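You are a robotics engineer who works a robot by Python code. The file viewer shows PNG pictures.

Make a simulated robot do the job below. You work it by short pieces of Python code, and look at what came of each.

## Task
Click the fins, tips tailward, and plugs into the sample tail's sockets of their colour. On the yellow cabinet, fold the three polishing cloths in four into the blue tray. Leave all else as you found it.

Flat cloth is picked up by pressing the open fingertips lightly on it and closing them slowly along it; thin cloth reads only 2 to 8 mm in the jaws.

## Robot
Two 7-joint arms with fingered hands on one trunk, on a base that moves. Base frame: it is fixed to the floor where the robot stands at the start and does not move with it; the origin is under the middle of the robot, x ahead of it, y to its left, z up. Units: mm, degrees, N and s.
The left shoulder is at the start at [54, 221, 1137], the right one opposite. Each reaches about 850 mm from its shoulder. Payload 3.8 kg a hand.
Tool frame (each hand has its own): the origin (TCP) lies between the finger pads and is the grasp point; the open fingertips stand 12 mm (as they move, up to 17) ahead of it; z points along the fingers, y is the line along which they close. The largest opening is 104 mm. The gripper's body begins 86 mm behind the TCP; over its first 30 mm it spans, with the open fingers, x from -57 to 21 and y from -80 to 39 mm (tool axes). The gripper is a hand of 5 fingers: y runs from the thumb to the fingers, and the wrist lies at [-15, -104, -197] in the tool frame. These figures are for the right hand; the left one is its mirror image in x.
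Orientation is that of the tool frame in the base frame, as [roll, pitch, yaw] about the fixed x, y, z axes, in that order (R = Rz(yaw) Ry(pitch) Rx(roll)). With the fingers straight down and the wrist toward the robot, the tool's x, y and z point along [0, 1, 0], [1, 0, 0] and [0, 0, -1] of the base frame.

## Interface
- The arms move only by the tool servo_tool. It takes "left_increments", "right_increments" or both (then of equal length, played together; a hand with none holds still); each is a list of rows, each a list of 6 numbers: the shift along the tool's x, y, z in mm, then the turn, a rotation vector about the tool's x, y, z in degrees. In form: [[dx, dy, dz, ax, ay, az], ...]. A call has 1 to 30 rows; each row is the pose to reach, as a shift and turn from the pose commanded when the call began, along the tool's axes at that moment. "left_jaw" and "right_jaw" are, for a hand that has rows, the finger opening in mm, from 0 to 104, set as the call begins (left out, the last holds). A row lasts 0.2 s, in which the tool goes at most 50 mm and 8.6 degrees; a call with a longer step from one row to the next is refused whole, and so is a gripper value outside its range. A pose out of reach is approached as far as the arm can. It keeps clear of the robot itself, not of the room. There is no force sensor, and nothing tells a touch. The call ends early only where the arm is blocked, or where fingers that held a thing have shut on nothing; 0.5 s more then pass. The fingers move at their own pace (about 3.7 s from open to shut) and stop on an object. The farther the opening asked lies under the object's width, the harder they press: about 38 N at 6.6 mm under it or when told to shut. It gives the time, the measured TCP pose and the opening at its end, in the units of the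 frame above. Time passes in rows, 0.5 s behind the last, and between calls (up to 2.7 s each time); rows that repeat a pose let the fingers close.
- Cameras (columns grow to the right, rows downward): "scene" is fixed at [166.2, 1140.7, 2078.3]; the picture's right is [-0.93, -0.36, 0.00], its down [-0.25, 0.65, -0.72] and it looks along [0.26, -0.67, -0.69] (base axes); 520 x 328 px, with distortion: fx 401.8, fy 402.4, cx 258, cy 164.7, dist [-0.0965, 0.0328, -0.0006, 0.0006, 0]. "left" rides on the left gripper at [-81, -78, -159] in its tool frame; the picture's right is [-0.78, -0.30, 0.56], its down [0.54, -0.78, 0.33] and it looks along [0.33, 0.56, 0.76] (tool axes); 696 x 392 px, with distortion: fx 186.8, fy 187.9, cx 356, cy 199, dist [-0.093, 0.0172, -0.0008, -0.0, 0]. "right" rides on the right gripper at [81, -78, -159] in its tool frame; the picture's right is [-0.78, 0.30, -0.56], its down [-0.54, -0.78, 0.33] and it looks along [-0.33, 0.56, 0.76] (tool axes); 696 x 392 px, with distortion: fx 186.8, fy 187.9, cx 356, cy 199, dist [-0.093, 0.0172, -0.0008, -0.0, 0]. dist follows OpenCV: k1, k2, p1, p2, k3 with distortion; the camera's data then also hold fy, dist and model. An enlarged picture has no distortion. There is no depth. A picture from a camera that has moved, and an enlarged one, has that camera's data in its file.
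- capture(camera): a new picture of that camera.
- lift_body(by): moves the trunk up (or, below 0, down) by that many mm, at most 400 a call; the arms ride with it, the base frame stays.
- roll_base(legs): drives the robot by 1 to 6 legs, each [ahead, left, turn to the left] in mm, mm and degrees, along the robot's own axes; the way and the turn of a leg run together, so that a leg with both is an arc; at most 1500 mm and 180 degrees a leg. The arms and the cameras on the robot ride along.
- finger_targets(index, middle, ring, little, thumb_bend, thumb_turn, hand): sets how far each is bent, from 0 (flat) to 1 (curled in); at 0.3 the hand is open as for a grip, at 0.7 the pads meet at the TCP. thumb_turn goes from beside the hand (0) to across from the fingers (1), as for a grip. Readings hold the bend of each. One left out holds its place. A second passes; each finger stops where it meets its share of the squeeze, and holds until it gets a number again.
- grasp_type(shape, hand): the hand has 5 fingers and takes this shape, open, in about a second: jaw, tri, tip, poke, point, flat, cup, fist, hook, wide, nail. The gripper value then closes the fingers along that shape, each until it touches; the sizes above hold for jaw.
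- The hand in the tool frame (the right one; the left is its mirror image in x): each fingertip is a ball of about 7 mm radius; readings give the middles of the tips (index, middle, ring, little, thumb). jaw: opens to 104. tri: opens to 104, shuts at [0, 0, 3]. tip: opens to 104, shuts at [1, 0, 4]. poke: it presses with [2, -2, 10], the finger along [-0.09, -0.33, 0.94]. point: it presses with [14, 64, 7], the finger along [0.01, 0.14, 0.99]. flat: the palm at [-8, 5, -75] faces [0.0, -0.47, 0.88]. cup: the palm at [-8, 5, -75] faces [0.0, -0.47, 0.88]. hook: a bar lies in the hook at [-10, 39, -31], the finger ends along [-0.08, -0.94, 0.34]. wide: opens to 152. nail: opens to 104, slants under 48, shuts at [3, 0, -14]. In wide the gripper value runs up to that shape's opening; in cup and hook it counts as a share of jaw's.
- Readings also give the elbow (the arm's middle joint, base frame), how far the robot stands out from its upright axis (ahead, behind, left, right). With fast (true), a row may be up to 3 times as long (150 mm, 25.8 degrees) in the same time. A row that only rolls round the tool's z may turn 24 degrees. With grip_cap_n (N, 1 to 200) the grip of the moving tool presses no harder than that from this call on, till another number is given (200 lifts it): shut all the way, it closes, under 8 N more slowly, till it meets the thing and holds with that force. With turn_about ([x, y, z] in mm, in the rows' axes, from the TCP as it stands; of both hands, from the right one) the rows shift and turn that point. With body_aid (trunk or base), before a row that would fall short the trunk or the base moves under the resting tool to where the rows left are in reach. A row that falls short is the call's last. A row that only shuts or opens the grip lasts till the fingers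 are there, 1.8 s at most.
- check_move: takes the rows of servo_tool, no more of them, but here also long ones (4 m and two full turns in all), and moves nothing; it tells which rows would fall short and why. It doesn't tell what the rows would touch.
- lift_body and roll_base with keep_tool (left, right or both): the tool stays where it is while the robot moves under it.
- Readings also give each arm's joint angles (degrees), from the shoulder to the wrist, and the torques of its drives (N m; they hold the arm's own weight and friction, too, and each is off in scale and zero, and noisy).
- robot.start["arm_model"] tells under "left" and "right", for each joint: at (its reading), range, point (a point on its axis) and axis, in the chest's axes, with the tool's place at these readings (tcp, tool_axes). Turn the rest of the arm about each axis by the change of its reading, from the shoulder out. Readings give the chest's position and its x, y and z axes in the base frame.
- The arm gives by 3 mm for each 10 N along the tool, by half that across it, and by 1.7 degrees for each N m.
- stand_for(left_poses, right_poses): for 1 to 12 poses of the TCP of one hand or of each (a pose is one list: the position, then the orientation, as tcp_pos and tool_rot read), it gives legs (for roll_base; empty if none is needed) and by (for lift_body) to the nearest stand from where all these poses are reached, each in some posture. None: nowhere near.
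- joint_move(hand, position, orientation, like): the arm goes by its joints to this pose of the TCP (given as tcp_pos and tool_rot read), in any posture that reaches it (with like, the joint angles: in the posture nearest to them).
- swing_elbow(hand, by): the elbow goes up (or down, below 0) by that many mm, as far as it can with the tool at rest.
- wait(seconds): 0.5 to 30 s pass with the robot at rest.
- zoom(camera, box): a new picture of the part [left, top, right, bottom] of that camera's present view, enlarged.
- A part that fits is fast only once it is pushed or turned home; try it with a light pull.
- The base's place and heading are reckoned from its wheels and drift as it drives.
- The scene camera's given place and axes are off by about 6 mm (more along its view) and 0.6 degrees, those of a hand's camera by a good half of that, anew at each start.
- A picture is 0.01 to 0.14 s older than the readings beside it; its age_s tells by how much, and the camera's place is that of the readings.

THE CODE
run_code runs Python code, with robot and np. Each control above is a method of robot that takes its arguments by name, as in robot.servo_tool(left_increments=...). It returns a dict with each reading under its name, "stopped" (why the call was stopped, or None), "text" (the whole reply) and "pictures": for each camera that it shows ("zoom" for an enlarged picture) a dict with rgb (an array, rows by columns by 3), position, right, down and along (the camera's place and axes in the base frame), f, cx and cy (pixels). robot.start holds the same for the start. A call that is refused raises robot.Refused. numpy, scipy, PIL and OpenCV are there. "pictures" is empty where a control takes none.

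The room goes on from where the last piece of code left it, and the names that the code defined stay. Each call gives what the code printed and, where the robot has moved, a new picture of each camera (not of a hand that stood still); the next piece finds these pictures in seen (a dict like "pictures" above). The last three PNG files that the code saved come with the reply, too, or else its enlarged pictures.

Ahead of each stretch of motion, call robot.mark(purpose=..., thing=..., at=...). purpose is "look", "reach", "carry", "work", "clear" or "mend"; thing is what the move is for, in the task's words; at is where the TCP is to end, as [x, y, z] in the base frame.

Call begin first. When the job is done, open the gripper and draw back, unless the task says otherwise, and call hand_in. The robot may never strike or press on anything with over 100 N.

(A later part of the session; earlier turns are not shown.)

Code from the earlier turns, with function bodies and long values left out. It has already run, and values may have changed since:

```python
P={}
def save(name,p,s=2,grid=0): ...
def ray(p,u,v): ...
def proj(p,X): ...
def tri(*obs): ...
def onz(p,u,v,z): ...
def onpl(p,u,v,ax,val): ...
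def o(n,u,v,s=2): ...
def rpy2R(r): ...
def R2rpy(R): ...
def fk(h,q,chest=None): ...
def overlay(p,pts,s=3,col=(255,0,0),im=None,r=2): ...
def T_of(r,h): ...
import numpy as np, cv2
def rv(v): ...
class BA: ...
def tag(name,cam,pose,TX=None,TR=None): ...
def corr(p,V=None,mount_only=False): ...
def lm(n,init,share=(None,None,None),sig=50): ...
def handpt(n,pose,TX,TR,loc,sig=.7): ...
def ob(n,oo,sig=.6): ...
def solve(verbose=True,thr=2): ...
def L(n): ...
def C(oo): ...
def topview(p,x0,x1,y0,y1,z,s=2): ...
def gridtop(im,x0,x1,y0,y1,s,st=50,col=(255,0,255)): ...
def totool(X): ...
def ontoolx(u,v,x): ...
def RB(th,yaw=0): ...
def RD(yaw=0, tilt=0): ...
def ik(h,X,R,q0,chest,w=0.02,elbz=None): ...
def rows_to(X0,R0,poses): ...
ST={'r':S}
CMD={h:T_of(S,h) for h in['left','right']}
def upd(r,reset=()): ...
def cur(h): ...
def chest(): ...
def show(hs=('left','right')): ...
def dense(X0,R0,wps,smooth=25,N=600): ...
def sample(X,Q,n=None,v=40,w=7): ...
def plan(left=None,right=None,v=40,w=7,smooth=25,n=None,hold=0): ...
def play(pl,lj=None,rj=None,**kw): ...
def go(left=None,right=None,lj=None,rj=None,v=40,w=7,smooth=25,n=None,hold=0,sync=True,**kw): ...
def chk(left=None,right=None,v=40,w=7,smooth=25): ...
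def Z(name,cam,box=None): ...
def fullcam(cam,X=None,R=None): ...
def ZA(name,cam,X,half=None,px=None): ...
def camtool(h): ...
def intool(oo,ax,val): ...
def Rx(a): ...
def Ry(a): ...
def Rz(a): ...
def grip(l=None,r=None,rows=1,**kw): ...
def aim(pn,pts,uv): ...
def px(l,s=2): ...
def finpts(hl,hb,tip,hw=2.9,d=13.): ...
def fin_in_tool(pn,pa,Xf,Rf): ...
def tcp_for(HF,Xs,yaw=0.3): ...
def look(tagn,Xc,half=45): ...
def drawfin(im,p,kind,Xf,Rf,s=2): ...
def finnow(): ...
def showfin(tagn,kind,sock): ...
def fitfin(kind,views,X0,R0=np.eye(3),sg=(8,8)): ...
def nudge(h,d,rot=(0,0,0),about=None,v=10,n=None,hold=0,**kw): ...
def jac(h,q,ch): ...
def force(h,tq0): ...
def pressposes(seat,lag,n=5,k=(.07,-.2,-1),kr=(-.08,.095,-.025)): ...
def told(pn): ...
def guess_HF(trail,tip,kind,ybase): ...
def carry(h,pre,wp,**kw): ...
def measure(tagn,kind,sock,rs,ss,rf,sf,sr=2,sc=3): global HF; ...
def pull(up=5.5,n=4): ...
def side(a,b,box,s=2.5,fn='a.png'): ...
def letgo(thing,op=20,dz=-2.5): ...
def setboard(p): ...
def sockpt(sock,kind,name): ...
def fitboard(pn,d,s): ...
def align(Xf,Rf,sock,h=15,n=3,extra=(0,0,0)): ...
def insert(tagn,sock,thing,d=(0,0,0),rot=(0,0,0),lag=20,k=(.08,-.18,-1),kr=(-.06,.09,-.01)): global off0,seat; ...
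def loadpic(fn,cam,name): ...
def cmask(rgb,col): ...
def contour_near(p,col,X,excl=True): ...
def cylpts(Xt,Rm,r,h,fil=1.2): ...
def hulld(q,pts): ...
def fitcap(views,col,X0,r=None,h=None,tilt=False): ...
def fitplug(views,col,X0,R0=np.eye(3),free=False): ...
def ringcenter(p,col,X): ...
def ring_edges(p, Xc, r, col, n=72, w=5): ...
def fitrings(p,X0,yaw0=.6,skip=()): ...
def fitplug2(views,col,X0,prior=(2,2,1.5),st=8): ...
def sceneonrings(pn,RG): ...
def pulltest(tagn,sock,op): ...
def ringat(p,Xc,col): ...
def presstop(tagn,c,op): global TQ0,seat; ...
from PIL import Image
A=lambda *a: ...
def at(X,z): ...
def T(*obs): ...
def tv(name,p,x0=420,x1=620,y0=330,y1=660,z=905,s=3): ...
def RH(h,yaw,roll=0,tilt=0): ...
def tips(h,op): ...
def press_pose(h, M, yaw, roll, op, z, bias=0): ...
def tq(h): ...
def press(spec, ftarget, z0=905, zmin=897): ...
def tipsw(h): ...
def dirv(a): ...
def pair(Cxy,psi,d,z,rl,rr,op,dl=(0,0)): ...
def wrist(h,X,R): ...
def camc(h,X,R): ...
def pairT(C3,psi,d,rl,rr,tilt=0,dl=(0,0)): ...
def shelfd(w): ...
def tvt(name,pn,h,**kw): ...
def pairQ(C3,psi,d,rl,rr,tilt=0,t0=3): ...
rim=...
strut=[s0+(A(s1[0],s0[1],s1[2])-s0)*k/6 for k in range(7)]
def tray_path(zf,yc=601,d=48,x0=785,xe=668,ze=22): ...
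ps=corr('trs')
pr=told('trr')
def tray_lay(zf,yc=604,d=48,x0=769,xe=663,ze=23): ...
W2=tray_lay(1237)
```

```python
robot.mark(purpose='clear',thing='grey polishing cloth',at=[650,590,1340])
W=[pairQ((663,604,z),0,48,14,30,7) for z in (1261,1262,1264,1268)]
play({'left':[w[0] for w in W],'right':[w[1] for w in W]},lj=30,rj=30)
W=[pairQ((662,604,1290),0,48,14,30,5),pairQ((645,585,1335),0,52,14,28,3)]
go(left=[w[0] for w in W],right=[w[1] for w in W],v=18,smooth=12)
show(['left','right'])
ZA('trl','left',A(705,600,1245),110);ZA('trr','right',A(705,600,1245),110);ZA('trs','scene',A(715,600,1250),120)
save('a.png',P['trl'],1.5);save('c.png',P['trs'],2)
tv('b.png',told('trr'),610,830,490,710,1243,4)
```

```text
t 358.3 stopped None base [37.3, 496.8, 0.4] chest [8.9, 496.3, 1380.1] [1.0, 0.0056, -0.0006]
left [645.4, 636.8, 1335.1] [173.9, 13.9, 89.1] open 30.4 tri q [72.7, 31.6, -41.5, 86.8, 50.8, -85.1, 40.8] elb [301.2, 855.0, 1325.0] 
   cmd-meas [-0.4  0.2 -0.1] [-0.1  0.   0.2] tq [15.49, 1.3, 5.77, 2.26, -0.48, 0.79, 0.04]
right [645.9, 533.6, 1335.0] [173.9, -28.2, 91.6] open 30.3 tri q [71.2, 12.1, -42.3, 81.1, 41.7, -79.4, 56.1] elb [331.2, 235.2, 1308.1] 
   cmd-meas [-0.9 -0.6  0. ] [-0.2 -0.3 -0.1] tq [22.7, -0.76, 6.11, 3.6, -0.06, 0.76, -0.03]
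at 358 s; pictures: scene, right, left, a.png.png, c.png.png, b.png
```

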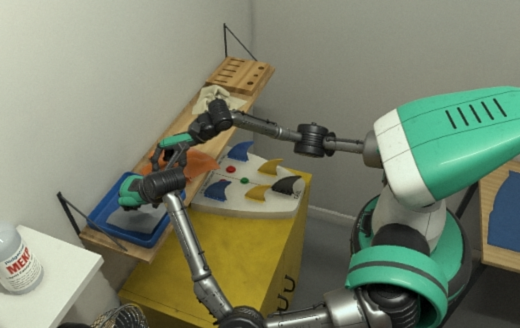

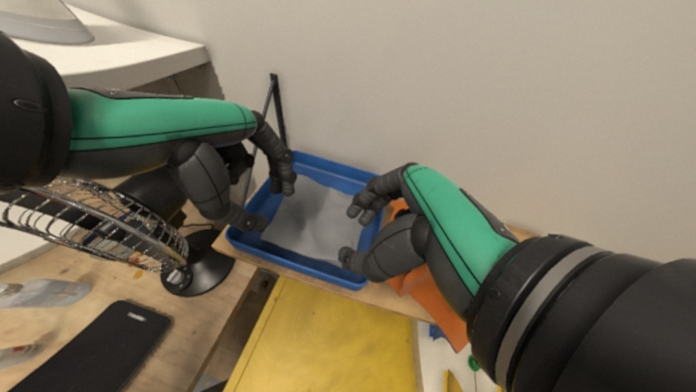

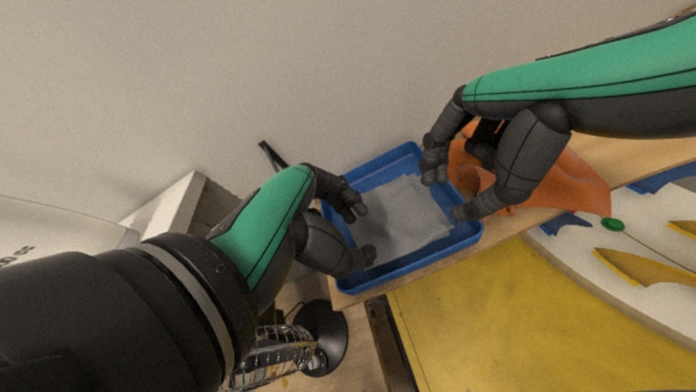

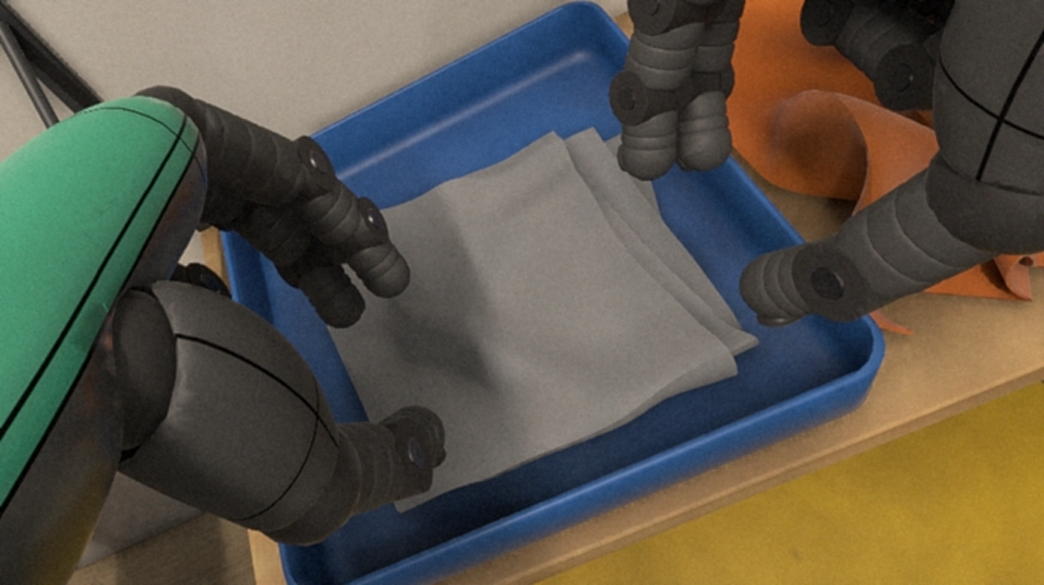

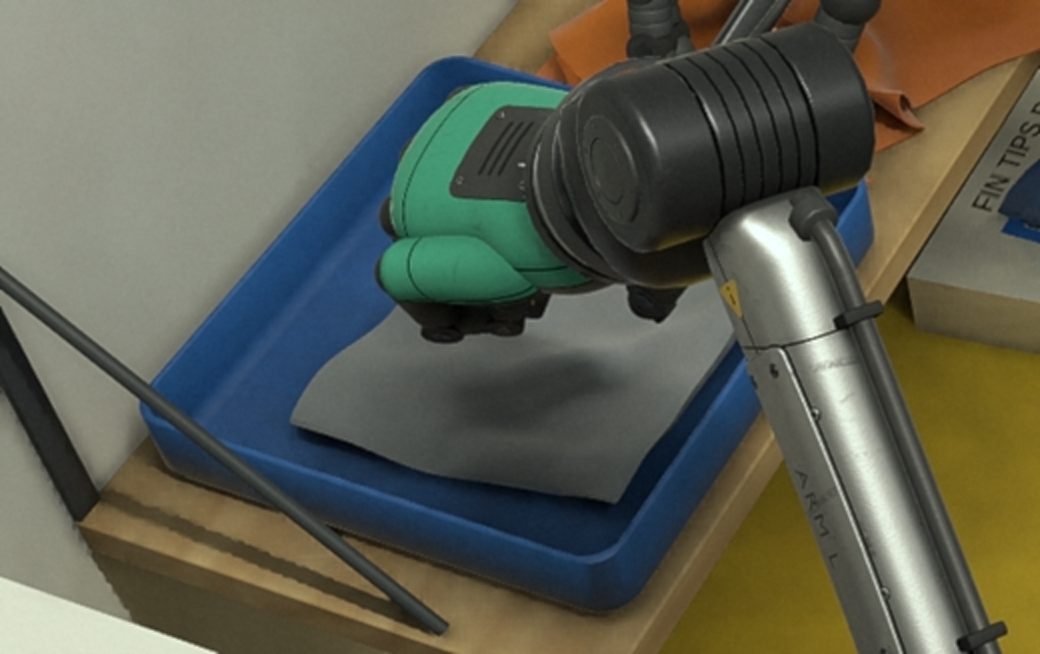

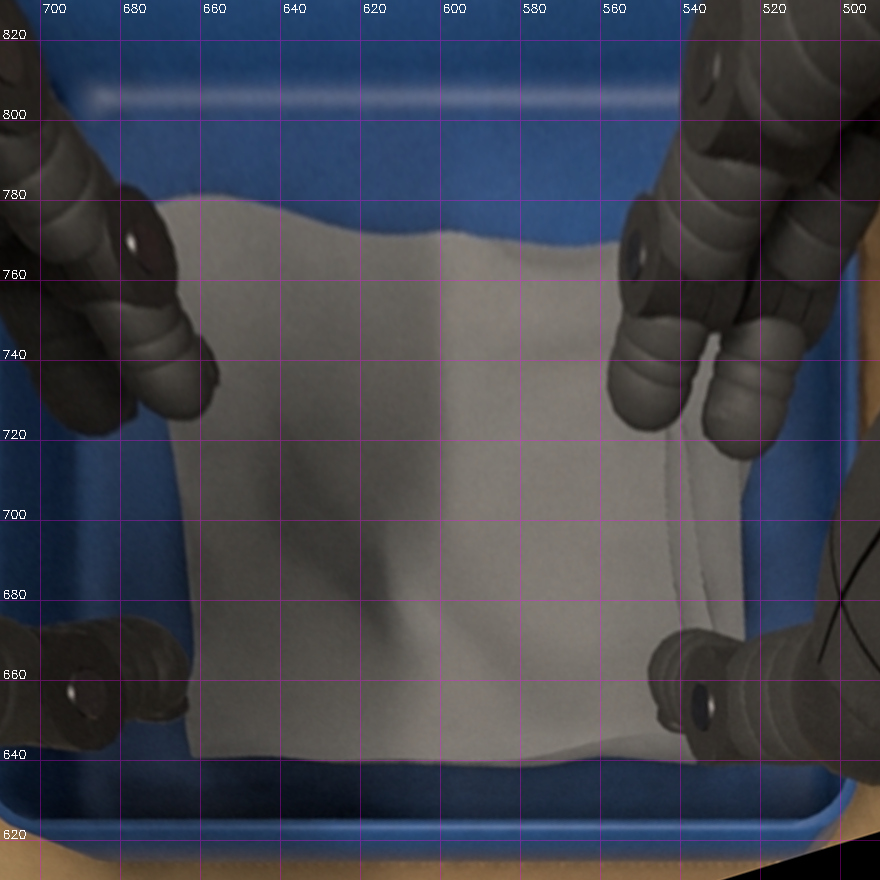

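```python
ps=corr('trs')
ZA('o1r','right',A(680,400,1245),110);ZA('o1l','left',A(680,420,1245),110);ZA('o1s','scene',A(690,400,1245),125)
save('a.png',P['o1r'],1.5);save('b.png',P['o1l'],1.5);save('c.png',P['o1s'],2)
```

```text
at 358 s; pictures: a.png.png, b.png.png, c.png.png
```

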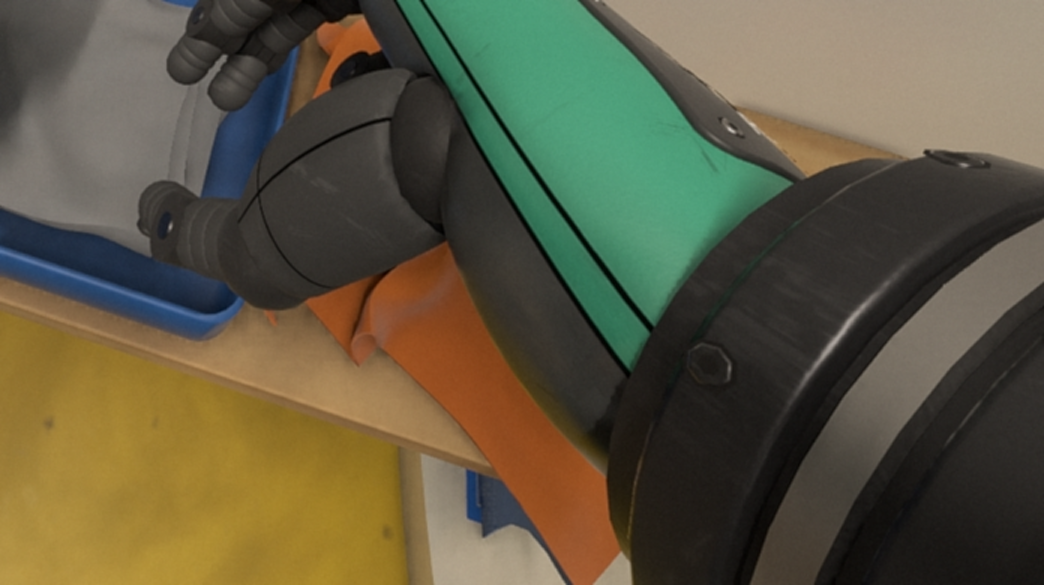

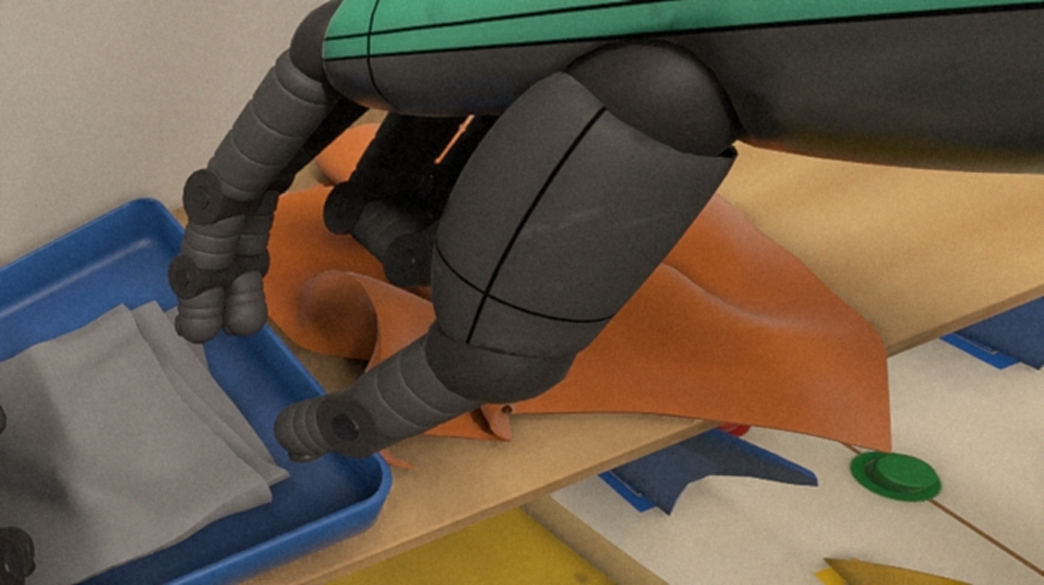

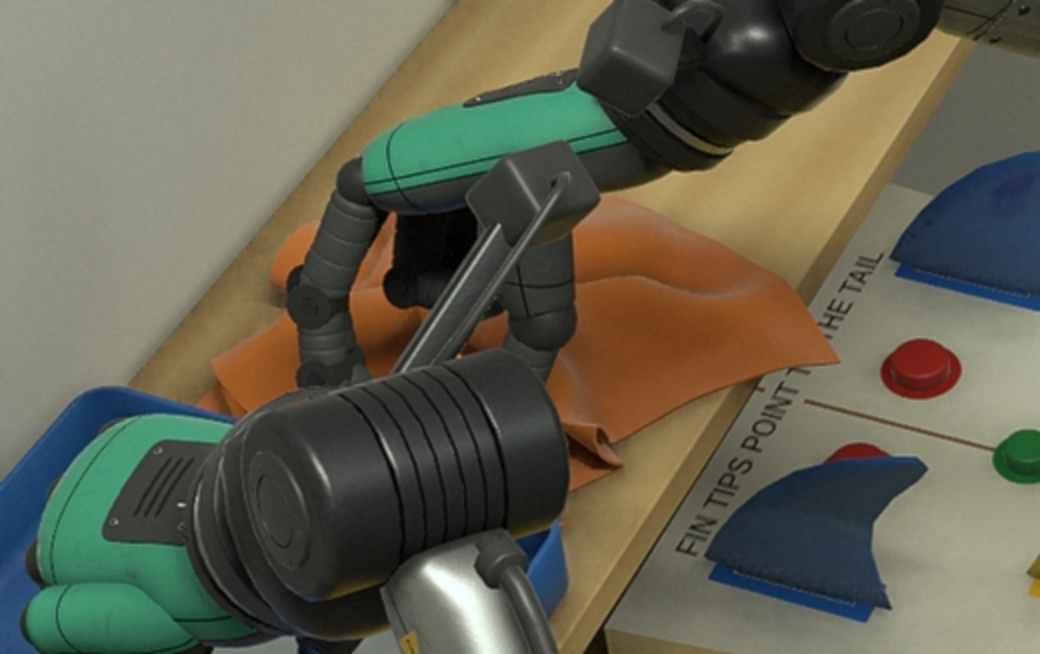

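```python
pl=told('o1l');pr=told('o1r');ps=corr('o1s')
print('corner',T((pl,(891,451),1.5),(ps,(839,363),2)))
print('corner (earlier right cam)',T((told('trr') if False else ps,(839,363),2),(pr,(582,592),1.5)))
for uv in [(795,285),(755,378),(700,397),(612,445),(745,255),(700,232),(620,196)]: print(uv,onz(ps,*px(uv,2),1235).round(1))
print('left tip',onz(pl,*px((410,467),1.5),1236).round(1),onz(pr,*px((272,325),1.5),1236).round(1))
tv('a.png',ps,560,830,260,520,1235,3)
ZA('o2r','right',A(585,320,1220),60);save('b.png',P['o2r'],1.5)
```

```text
corner (array([ 580.8,  356.2, 1219.4]), [2.1, 2.1])
corner (earlier right cam) (array([ 583. ,  350.1, 1215.8]), [0.1, 0.1])
(795, 285) [ 608.2  332.8 1235. ]
(755, 378) [ 600.8  386.1 1235. ]
(700, 397) [ 616.3  402.7 1235. ]
(612, 445) [ 636.5  437.1 1235. ]
(745, 255) [ 634.5  323.4 1235. ]
(700, 232) [ 657.6  317.  1235. ]
(620, 196) [ 698.2  308.  1235. ]
left tip [ 630.9  488.4 1236. ] [ 631.3  482.1 1236. ]
at 358 s; pictures: a.png, b.png.png
```

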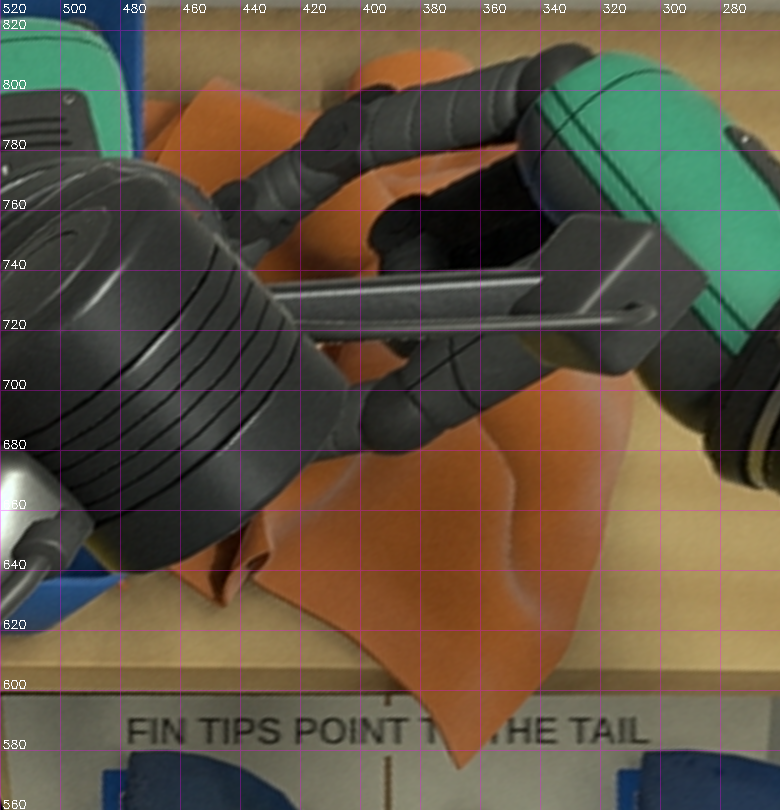

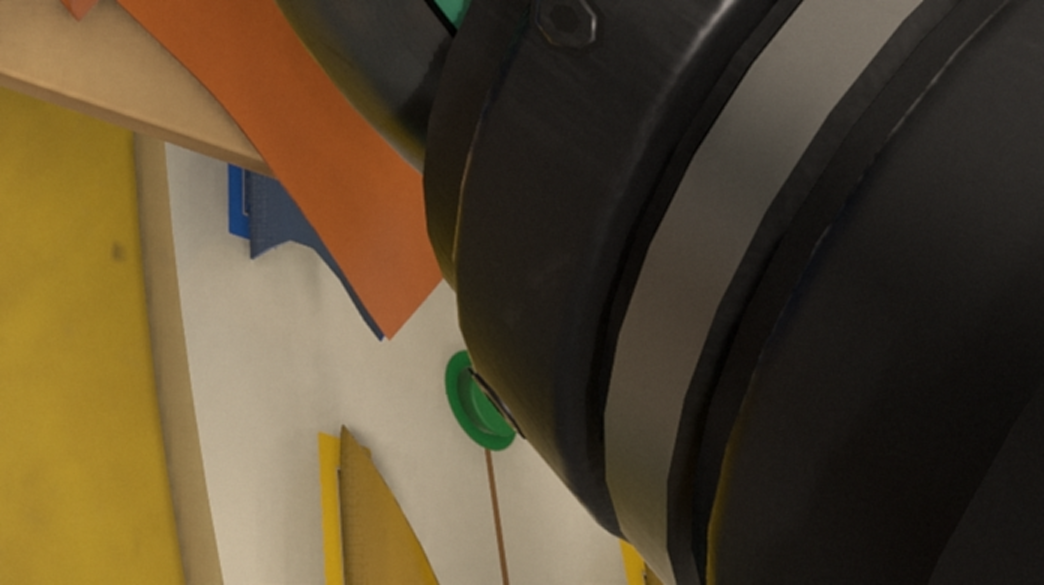

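```python
robot.mark(purpose='reach',thing='orange polishing cloth, right corner',at=[589,355,1234])
Rs=RD(15,80)
Rw=[(A(570,450,1335),RH('right',5,15,25)),(A(530,360,1290),RH('right',12,5,60)),(A(548,344,1234),Rs)]
Lw=[(A(590,610,1335),RH('left',-8,10,20)),(A(545,570,1315),RH('left',-20,5,40)),(A(530,545,1295),RD(-25,50))]
chk(left=Lw,right=Rw)
pl_=plan(left=Lw,right=Rw,v=30,w=8)
print(len(pl_['left']),[int(np.linalg.norm(camc('left',*l)-camc('right',*r_))) for l,r_ in zip(pl_['left'],pl_['right'])])
play(pl_,lj=46,rj=46)
show(['left','right'])
ZA('o2r','right',A(585,352,1222),55);ZA('o2s','scene',A(600,400,1230),100);ZA('o2l','left',A(630,430,1240),90)
save('a.png',P['o2r'],1.5);save('b.png',P['o2s'],2);save('c.png',P['o2l'],1.5)
```

```text
13 rows: every row is in reach
13 [66, 69, 73, 79, 93, 110, 130, 151, 172, 191, 209, 224, 231]
t 362.0 stopped None base [37.3, 496.8, 0.4] chest [8.6, 496.0, 1379.4] [1.0, 0.0056, -0.0005]
left [529.9, 545.9, 1295.5] [129.9, 0.2, 64.9] open 44.4 tri q [38.2, 48.9, -44.5, 133.6, 3.6, -47.7, 56.5] elb [191.1, 925.1, 1230.2] 
   cmd-meas [ 0.1 -0.9 -0.5] [0.2 0.  0.1] tq [9.46, 4.63, 6.19, 2.91, -0.97, 0.66, 0.07]
right [548.0, 344.5, 1234.3] [100.4, -0.1, 105.2] open 44.9 tri q [9.4, 53.2, -38.5, 119.5, -89.2, -41.2, 128.2] elb [105.0, 53.0, 1197.0] 
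   cmd-meas [ 0.  -0.5 -0.3] [ 0.  -0.4 -0.2] tq [10.51, 5.08, 6.23, 5.12, -0.3, -0.28, 0.01]
at 362 s; pictures: scene, right, left, a.png.png, b.png.png, c.png.png
```

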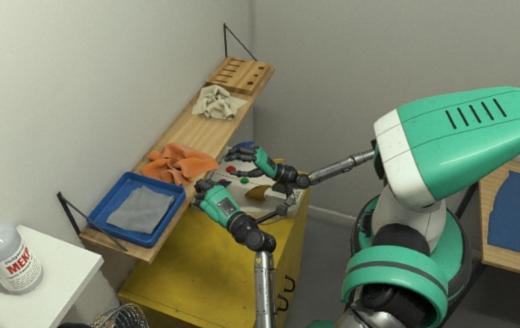

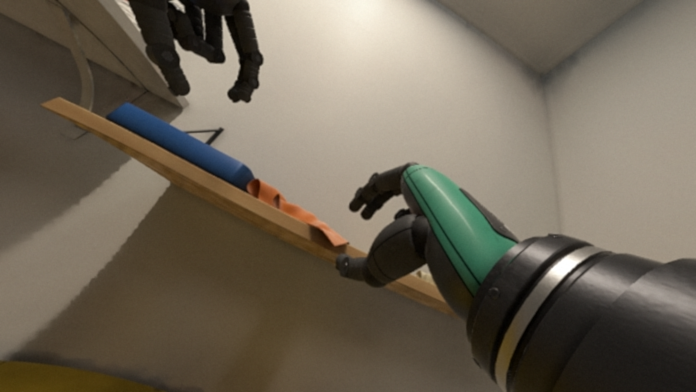

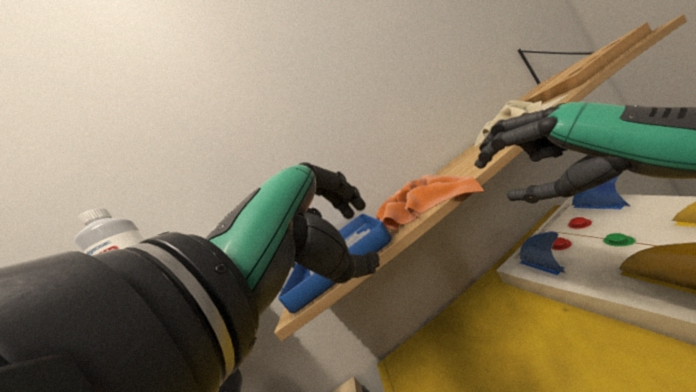

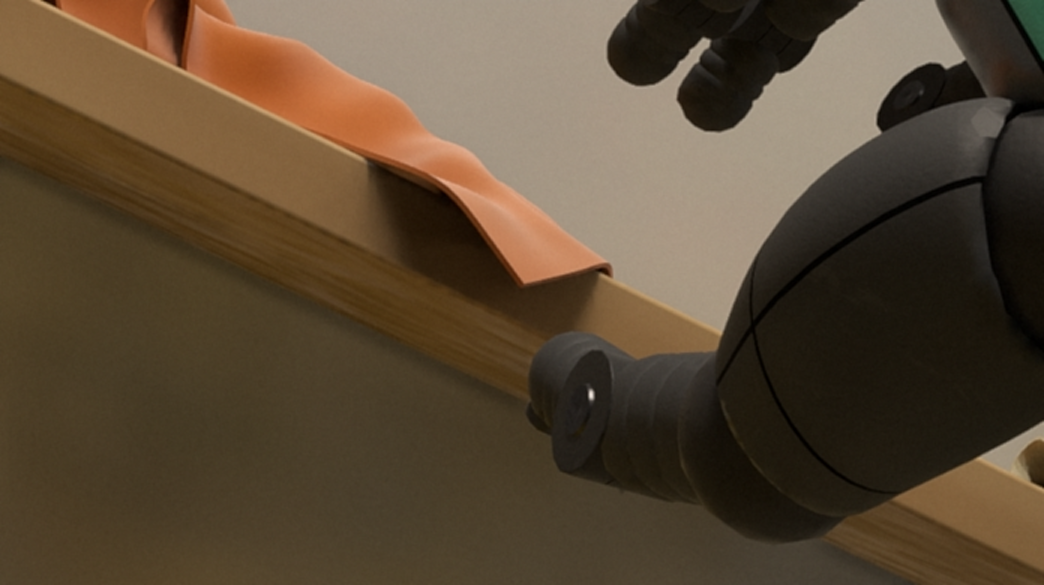

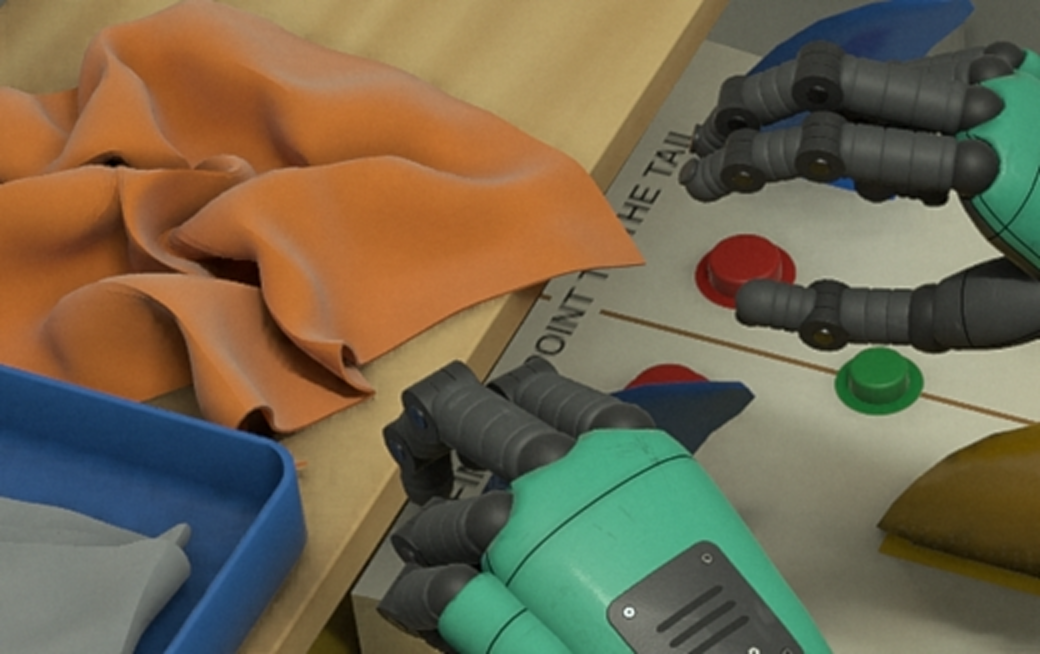

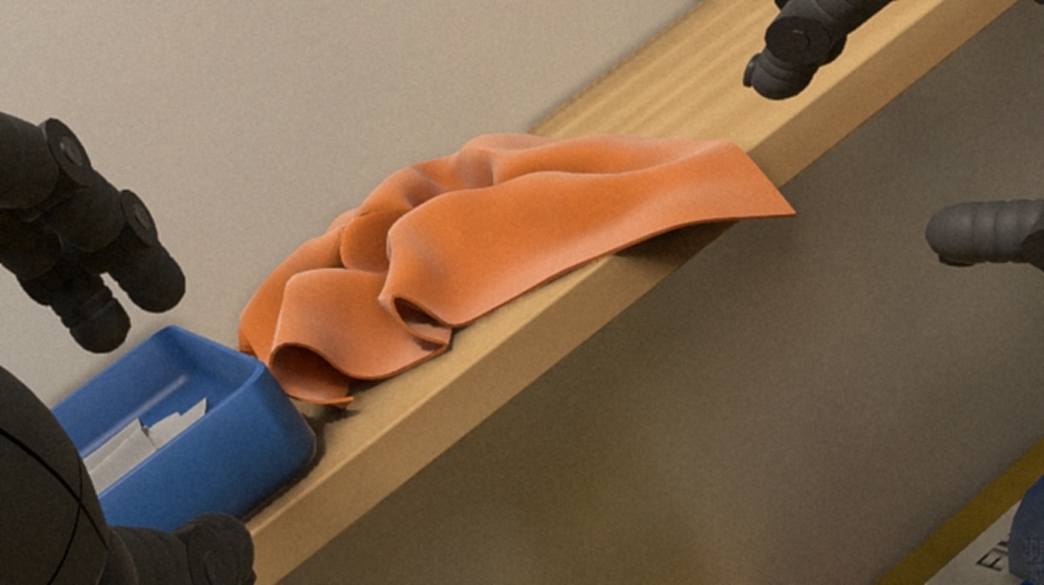

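```python
pl=told('o2l');pr=told('o2r');ps=corr('o2s')
c,res=T((pr,(523,287),1.5),(ps,(645,264),2));print(c,res,T((pl,(796,213),1.5),(ps,(645,264),2)))
print('shelf edge in right frame',onpl(pr,*px((440,190),1.5),0,606),onpl(pr,*px((610,275),1.5),0,606))
print(tipsw('right'))
```

```text
[ 581.1  353.3 1218.7] [0.6, 0.6] (array([ 579.7,  359.7, 1222.1]), [3.2, 3.2])
shelf edge in right frame [ 606.   376.  1232.6] [ 606.   334.7 1232.4]
[[ 554.9  355.9 1263.2]
 [ 559.3  338.2 1262.7]
 [ 545.4  343.7 1203.6]]
at 362 s; pictures: none, as the robot has not moved
```

```python
XR=A(588,356,1232)
go(right=[(A(570,351,1232),Rs),(XR,Rs)],v=14)
play({'right':[(XR,Rs),(XR+A(0,0,1),Rs),(XR+A(0,0,2),Rs)]},rj=0,grip_cap_n=15)
print(ST['r']['right_opening'],ST['r']['right_fingertips'])
ZA('o2r','right',XR,45);ZA('o2s','scene',XR,50)
save('a.png',P['o2r'],1.5);save('b.png',P['o2s'],2)
```

```text
0.0 [[8.4, 1.8, 4.3], [-6.6, 2.1, 5.0], [-25.0, -7.6, -63.1], [-36.2, -8.1, -69.1], [0.7, -6.8, 3.5]]
at 367 s; pictures: scene, right, a.png.png, b.png.png
```

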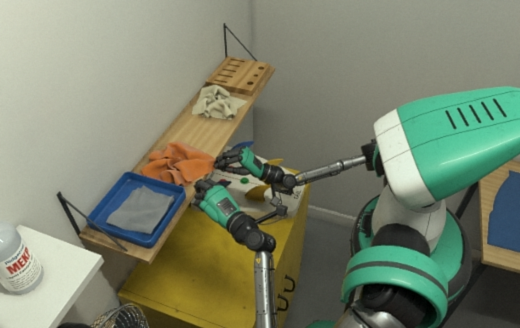

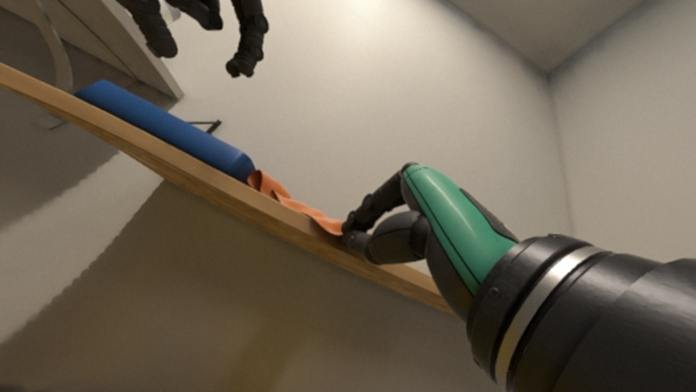

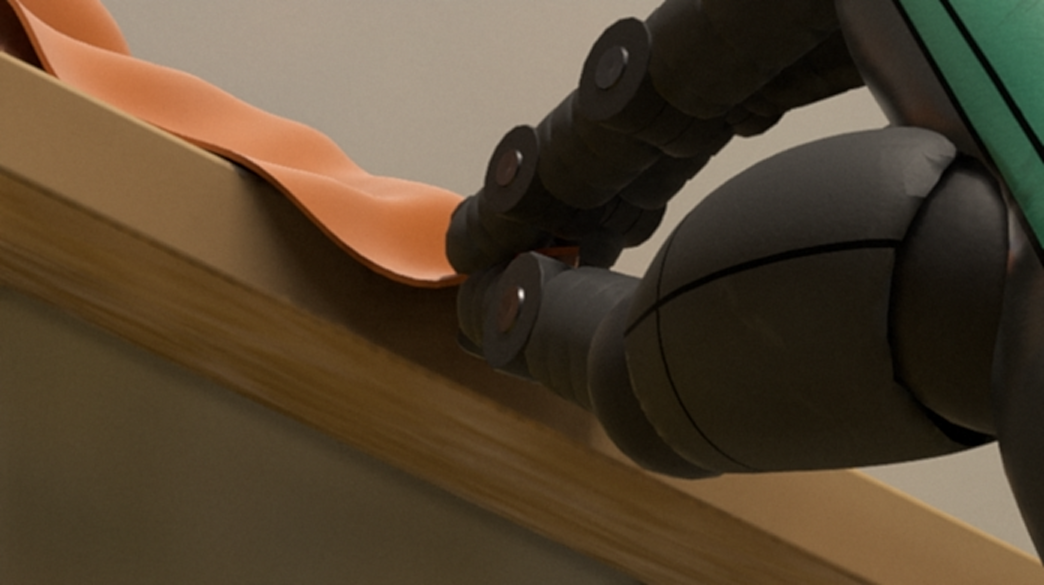

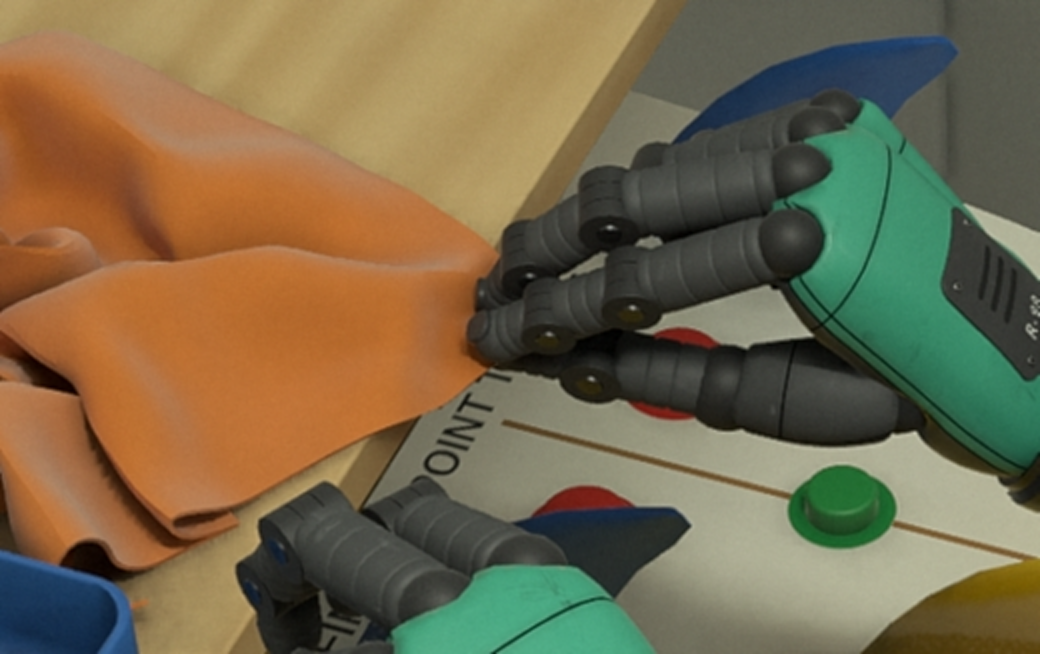

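```python
robot.mark(purpose='work',thing='orange polishing cloth, draw out its near edge',at=[535,225,1258])
Rw=[(A(572,335,1243),RD(18,74)),(A(552,280,1253),RD(26,66)),(A(535,228,1258),RD(32,60))]
go(right=Rw,v=16,w=5)
show(['right'])
ZA('o2r','right',A(620,380,1240),130);ZA('o2s','scene',A(660,380,1235),130);ZA('o2l','left',A(630,430,1240),90)
save('a.png',P['o2r'],1.5);save('b.png',P['o2s'],2);save('c.png',P['o2l'],1.5)
```

```text
t 369.9 stopped None base [37.3, 496.8, 0.4] chest [8.7, 496.0, 1379.9] [1.0, 0.0056, -0.0005]
right [534.5, 228.3, 1258.0] [119.8, 0.2, 121.9] open 0.0 tri q [-11.8, 44.8, 16.1, 118.5, -67.0, 24.1, 121.2] elb [36.9, 64.0, 1177.1] 
   cmd-meas [ 0.5 -0.3  0. ] [0.1 0.3 0.1] tq [8.67, 6.58, 5.77, 4.77, 0.49, -0.31, 0.04]
at 370 s; pictures: scene, right, a.png.png, b.png.png, c.png.png
```

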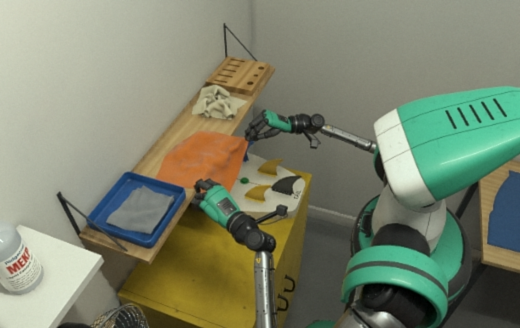

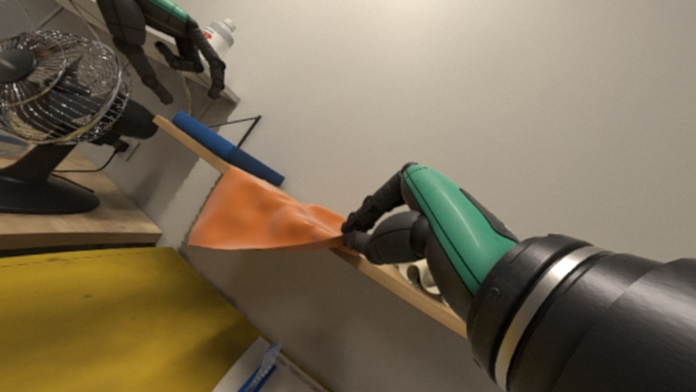

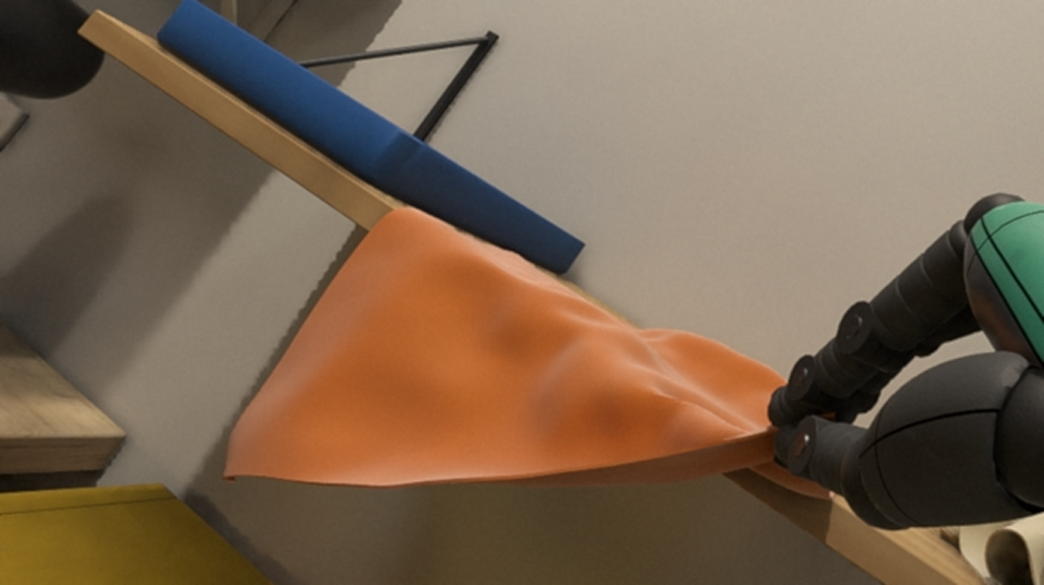

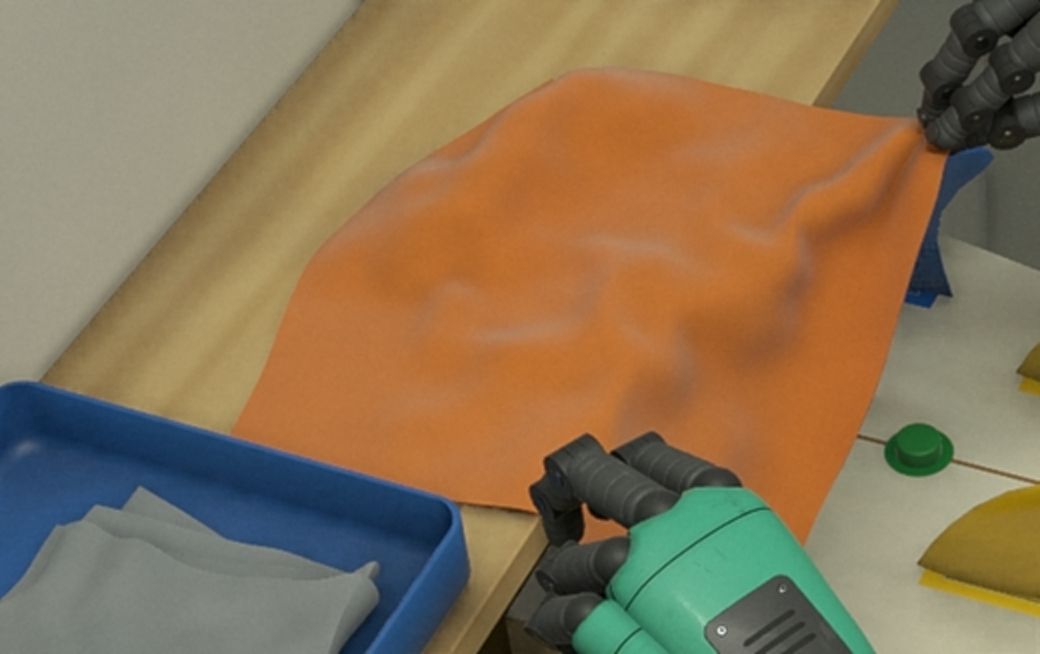

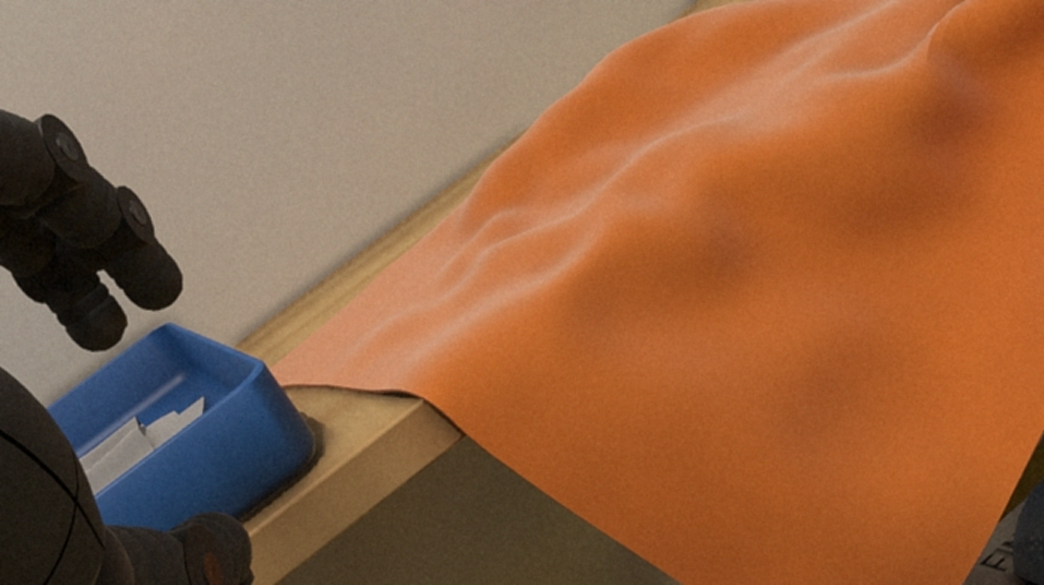

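```python
Z('o3R','right');Z('o3L','left')
ZA('o3r','right',A(570,440,1150),110);ZA('o3l','left',A(570,430,1150),120);ZA('o3s','scene',A(580,430,1170),120)
save('a.png',P['o3r'],1.5);save('b.png',P['o3l'],1.5);save('c.png',P['o3s'],2)
print(robot.wait.__doc__ if False else ST['r']['t'])
```

```text
369.9
at 370 s; pictures: a.png.png, b.png.png, c.png.png
```

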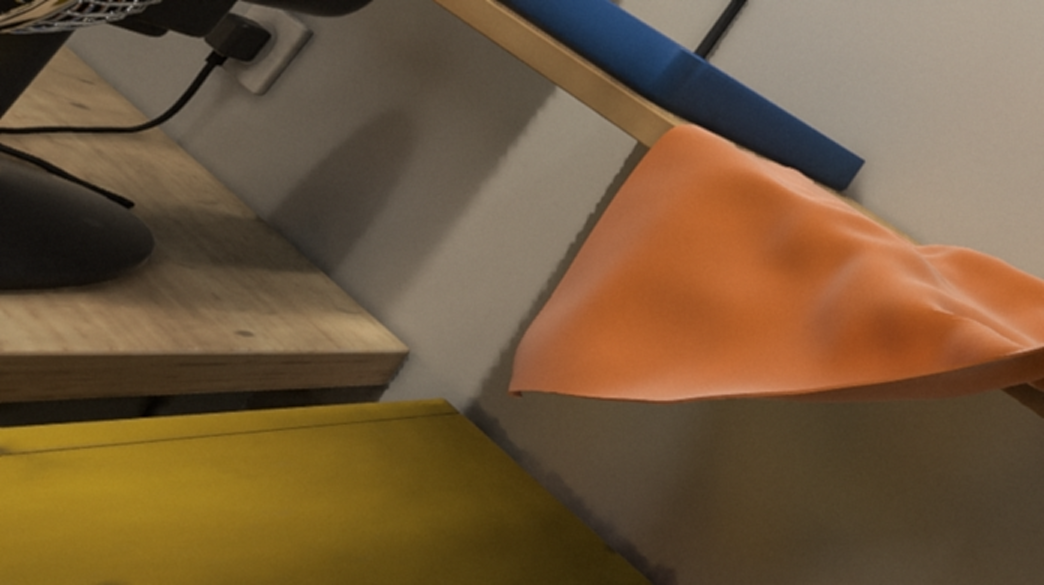

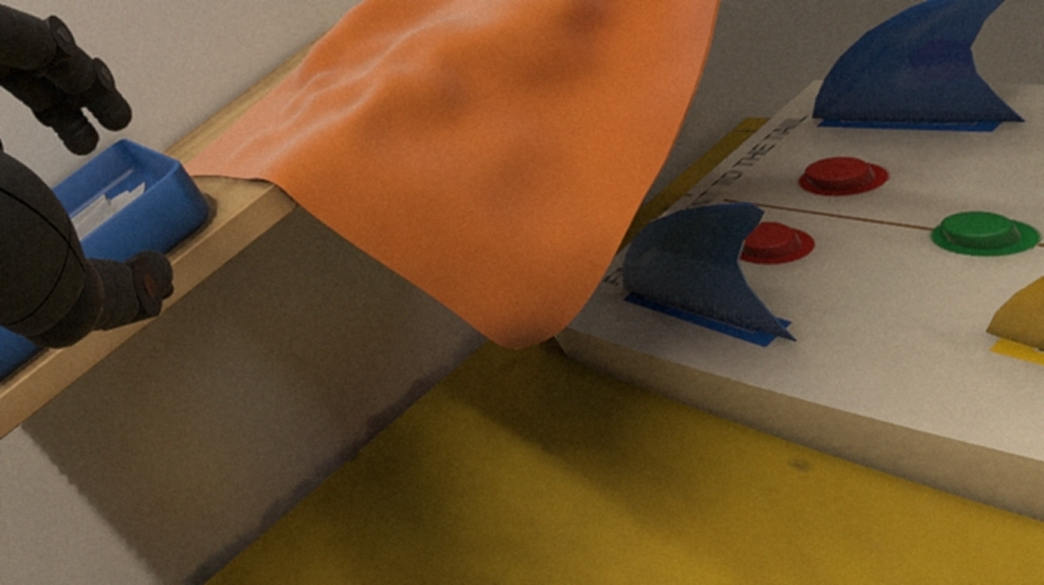

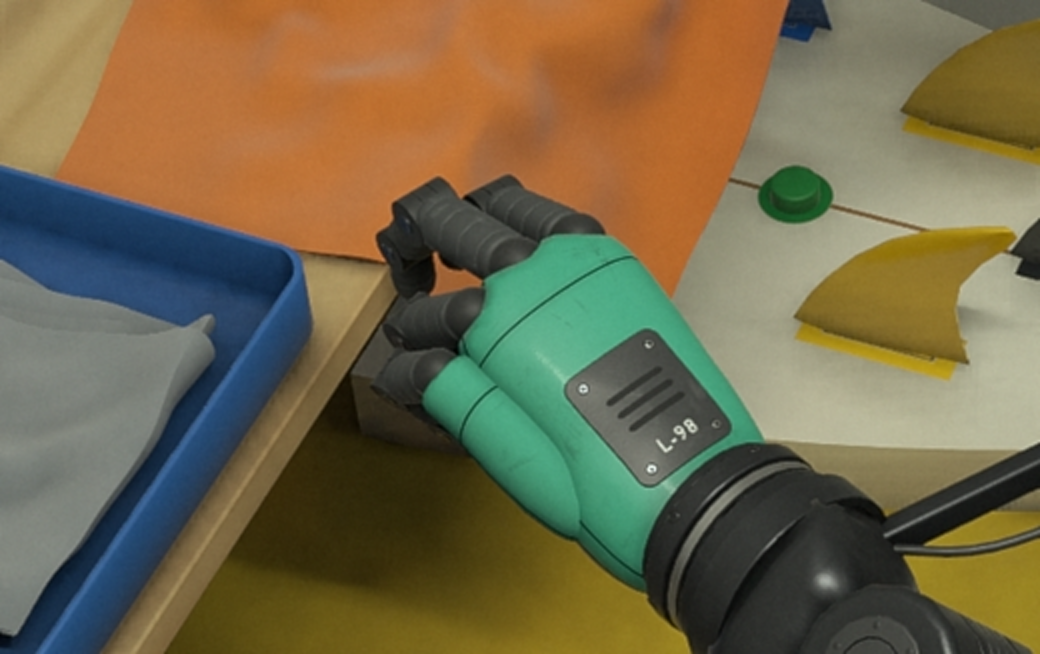

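```python
pl=told('o3l');pr=told('o3r')
def match(pa,uva,sa,pb,poly,sb,n=40):
    best=None
    for i in range(len(poly)-1):
        for t in np.linspace(0,1,n):
            uv=np.array(poly[i])*(1-t)+np.array(poly[i+1])*t
            X,res=T((pa,uva,sa),(pb,tuple(uv),sb))
            if best is None or res[0]<best[1]: best=(X,res[0],uv.round())
    return best
Lr=[(668,130),(620,200),(570,275),(530,325),(514,358),(511,392),(522,396)]
Nr=[(511,392),(560,395),(660,402),(800,395),(930,378),(1040,350)]
for uv in [(275,183),(350,242),(430,295),(470,325),(495,343),(515,349)]: print('left edge',uv,match(pl,uv,1.5,pr,Lr,1.5))
for uv in [(555,337),(590,295),(630,220),(680,130),(712,30)]: print('near edge',uv,match(pl,uv,1.5,pr,Nr,1.5))
ZA('o4r','right',A(575,420,1110),40);ZA('o4l','left',A(575,425,1110),40)
save('a.png',P['o4r'],1.5);save('b.png',P['o4l'],1.5)
```

```text
left edge (275, 183) (array([ 606.3,  476.1, 1229.6]), 5.0, array([668., 130.]))
left edge (350, 242) (array([ 594.7,  465. , 1192.6]), 0.1, array([627., 189.]))
left edge (430, 295) (array([ 583.6,  451.3, 1153.5]), 0.2, array([574., 269.]))
left edge (470, 325) (array([ 577.7,  445.9, 1133.7]), 0.1, array([540., 312.]))
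left edge (495, 343) (array([ 575.3,  441.8, 1120.7]), 0.0, array([521., 343.]))
left edge (515, 349) (array([ 572.8,  436.6, 1114.3]), 0.0, array([514., 362.]))
near edge (555, 337) (array([ 567.8,  419.8, 1110.8]), 0.0, array([521., 393.]))
near edge (590, 295) (array([ 558.9,  399.9, 1123.7]), 0.1, array([550., 394.]))
near edge (630, 220) (array([ 554. ,  367.8, 1142.8]), 0.0, array([624., 399.]))
near edge (680, 130) (array([ 545.9,  332.1, 1166.9]), 0.2, array([714., 399.]))
near edge (712, 30) (array([ 543.6,  296.1, 1194. ]), 0.0, array([830., 391.]))
at 370 s; pictures: a.png.png, b.png.png
```

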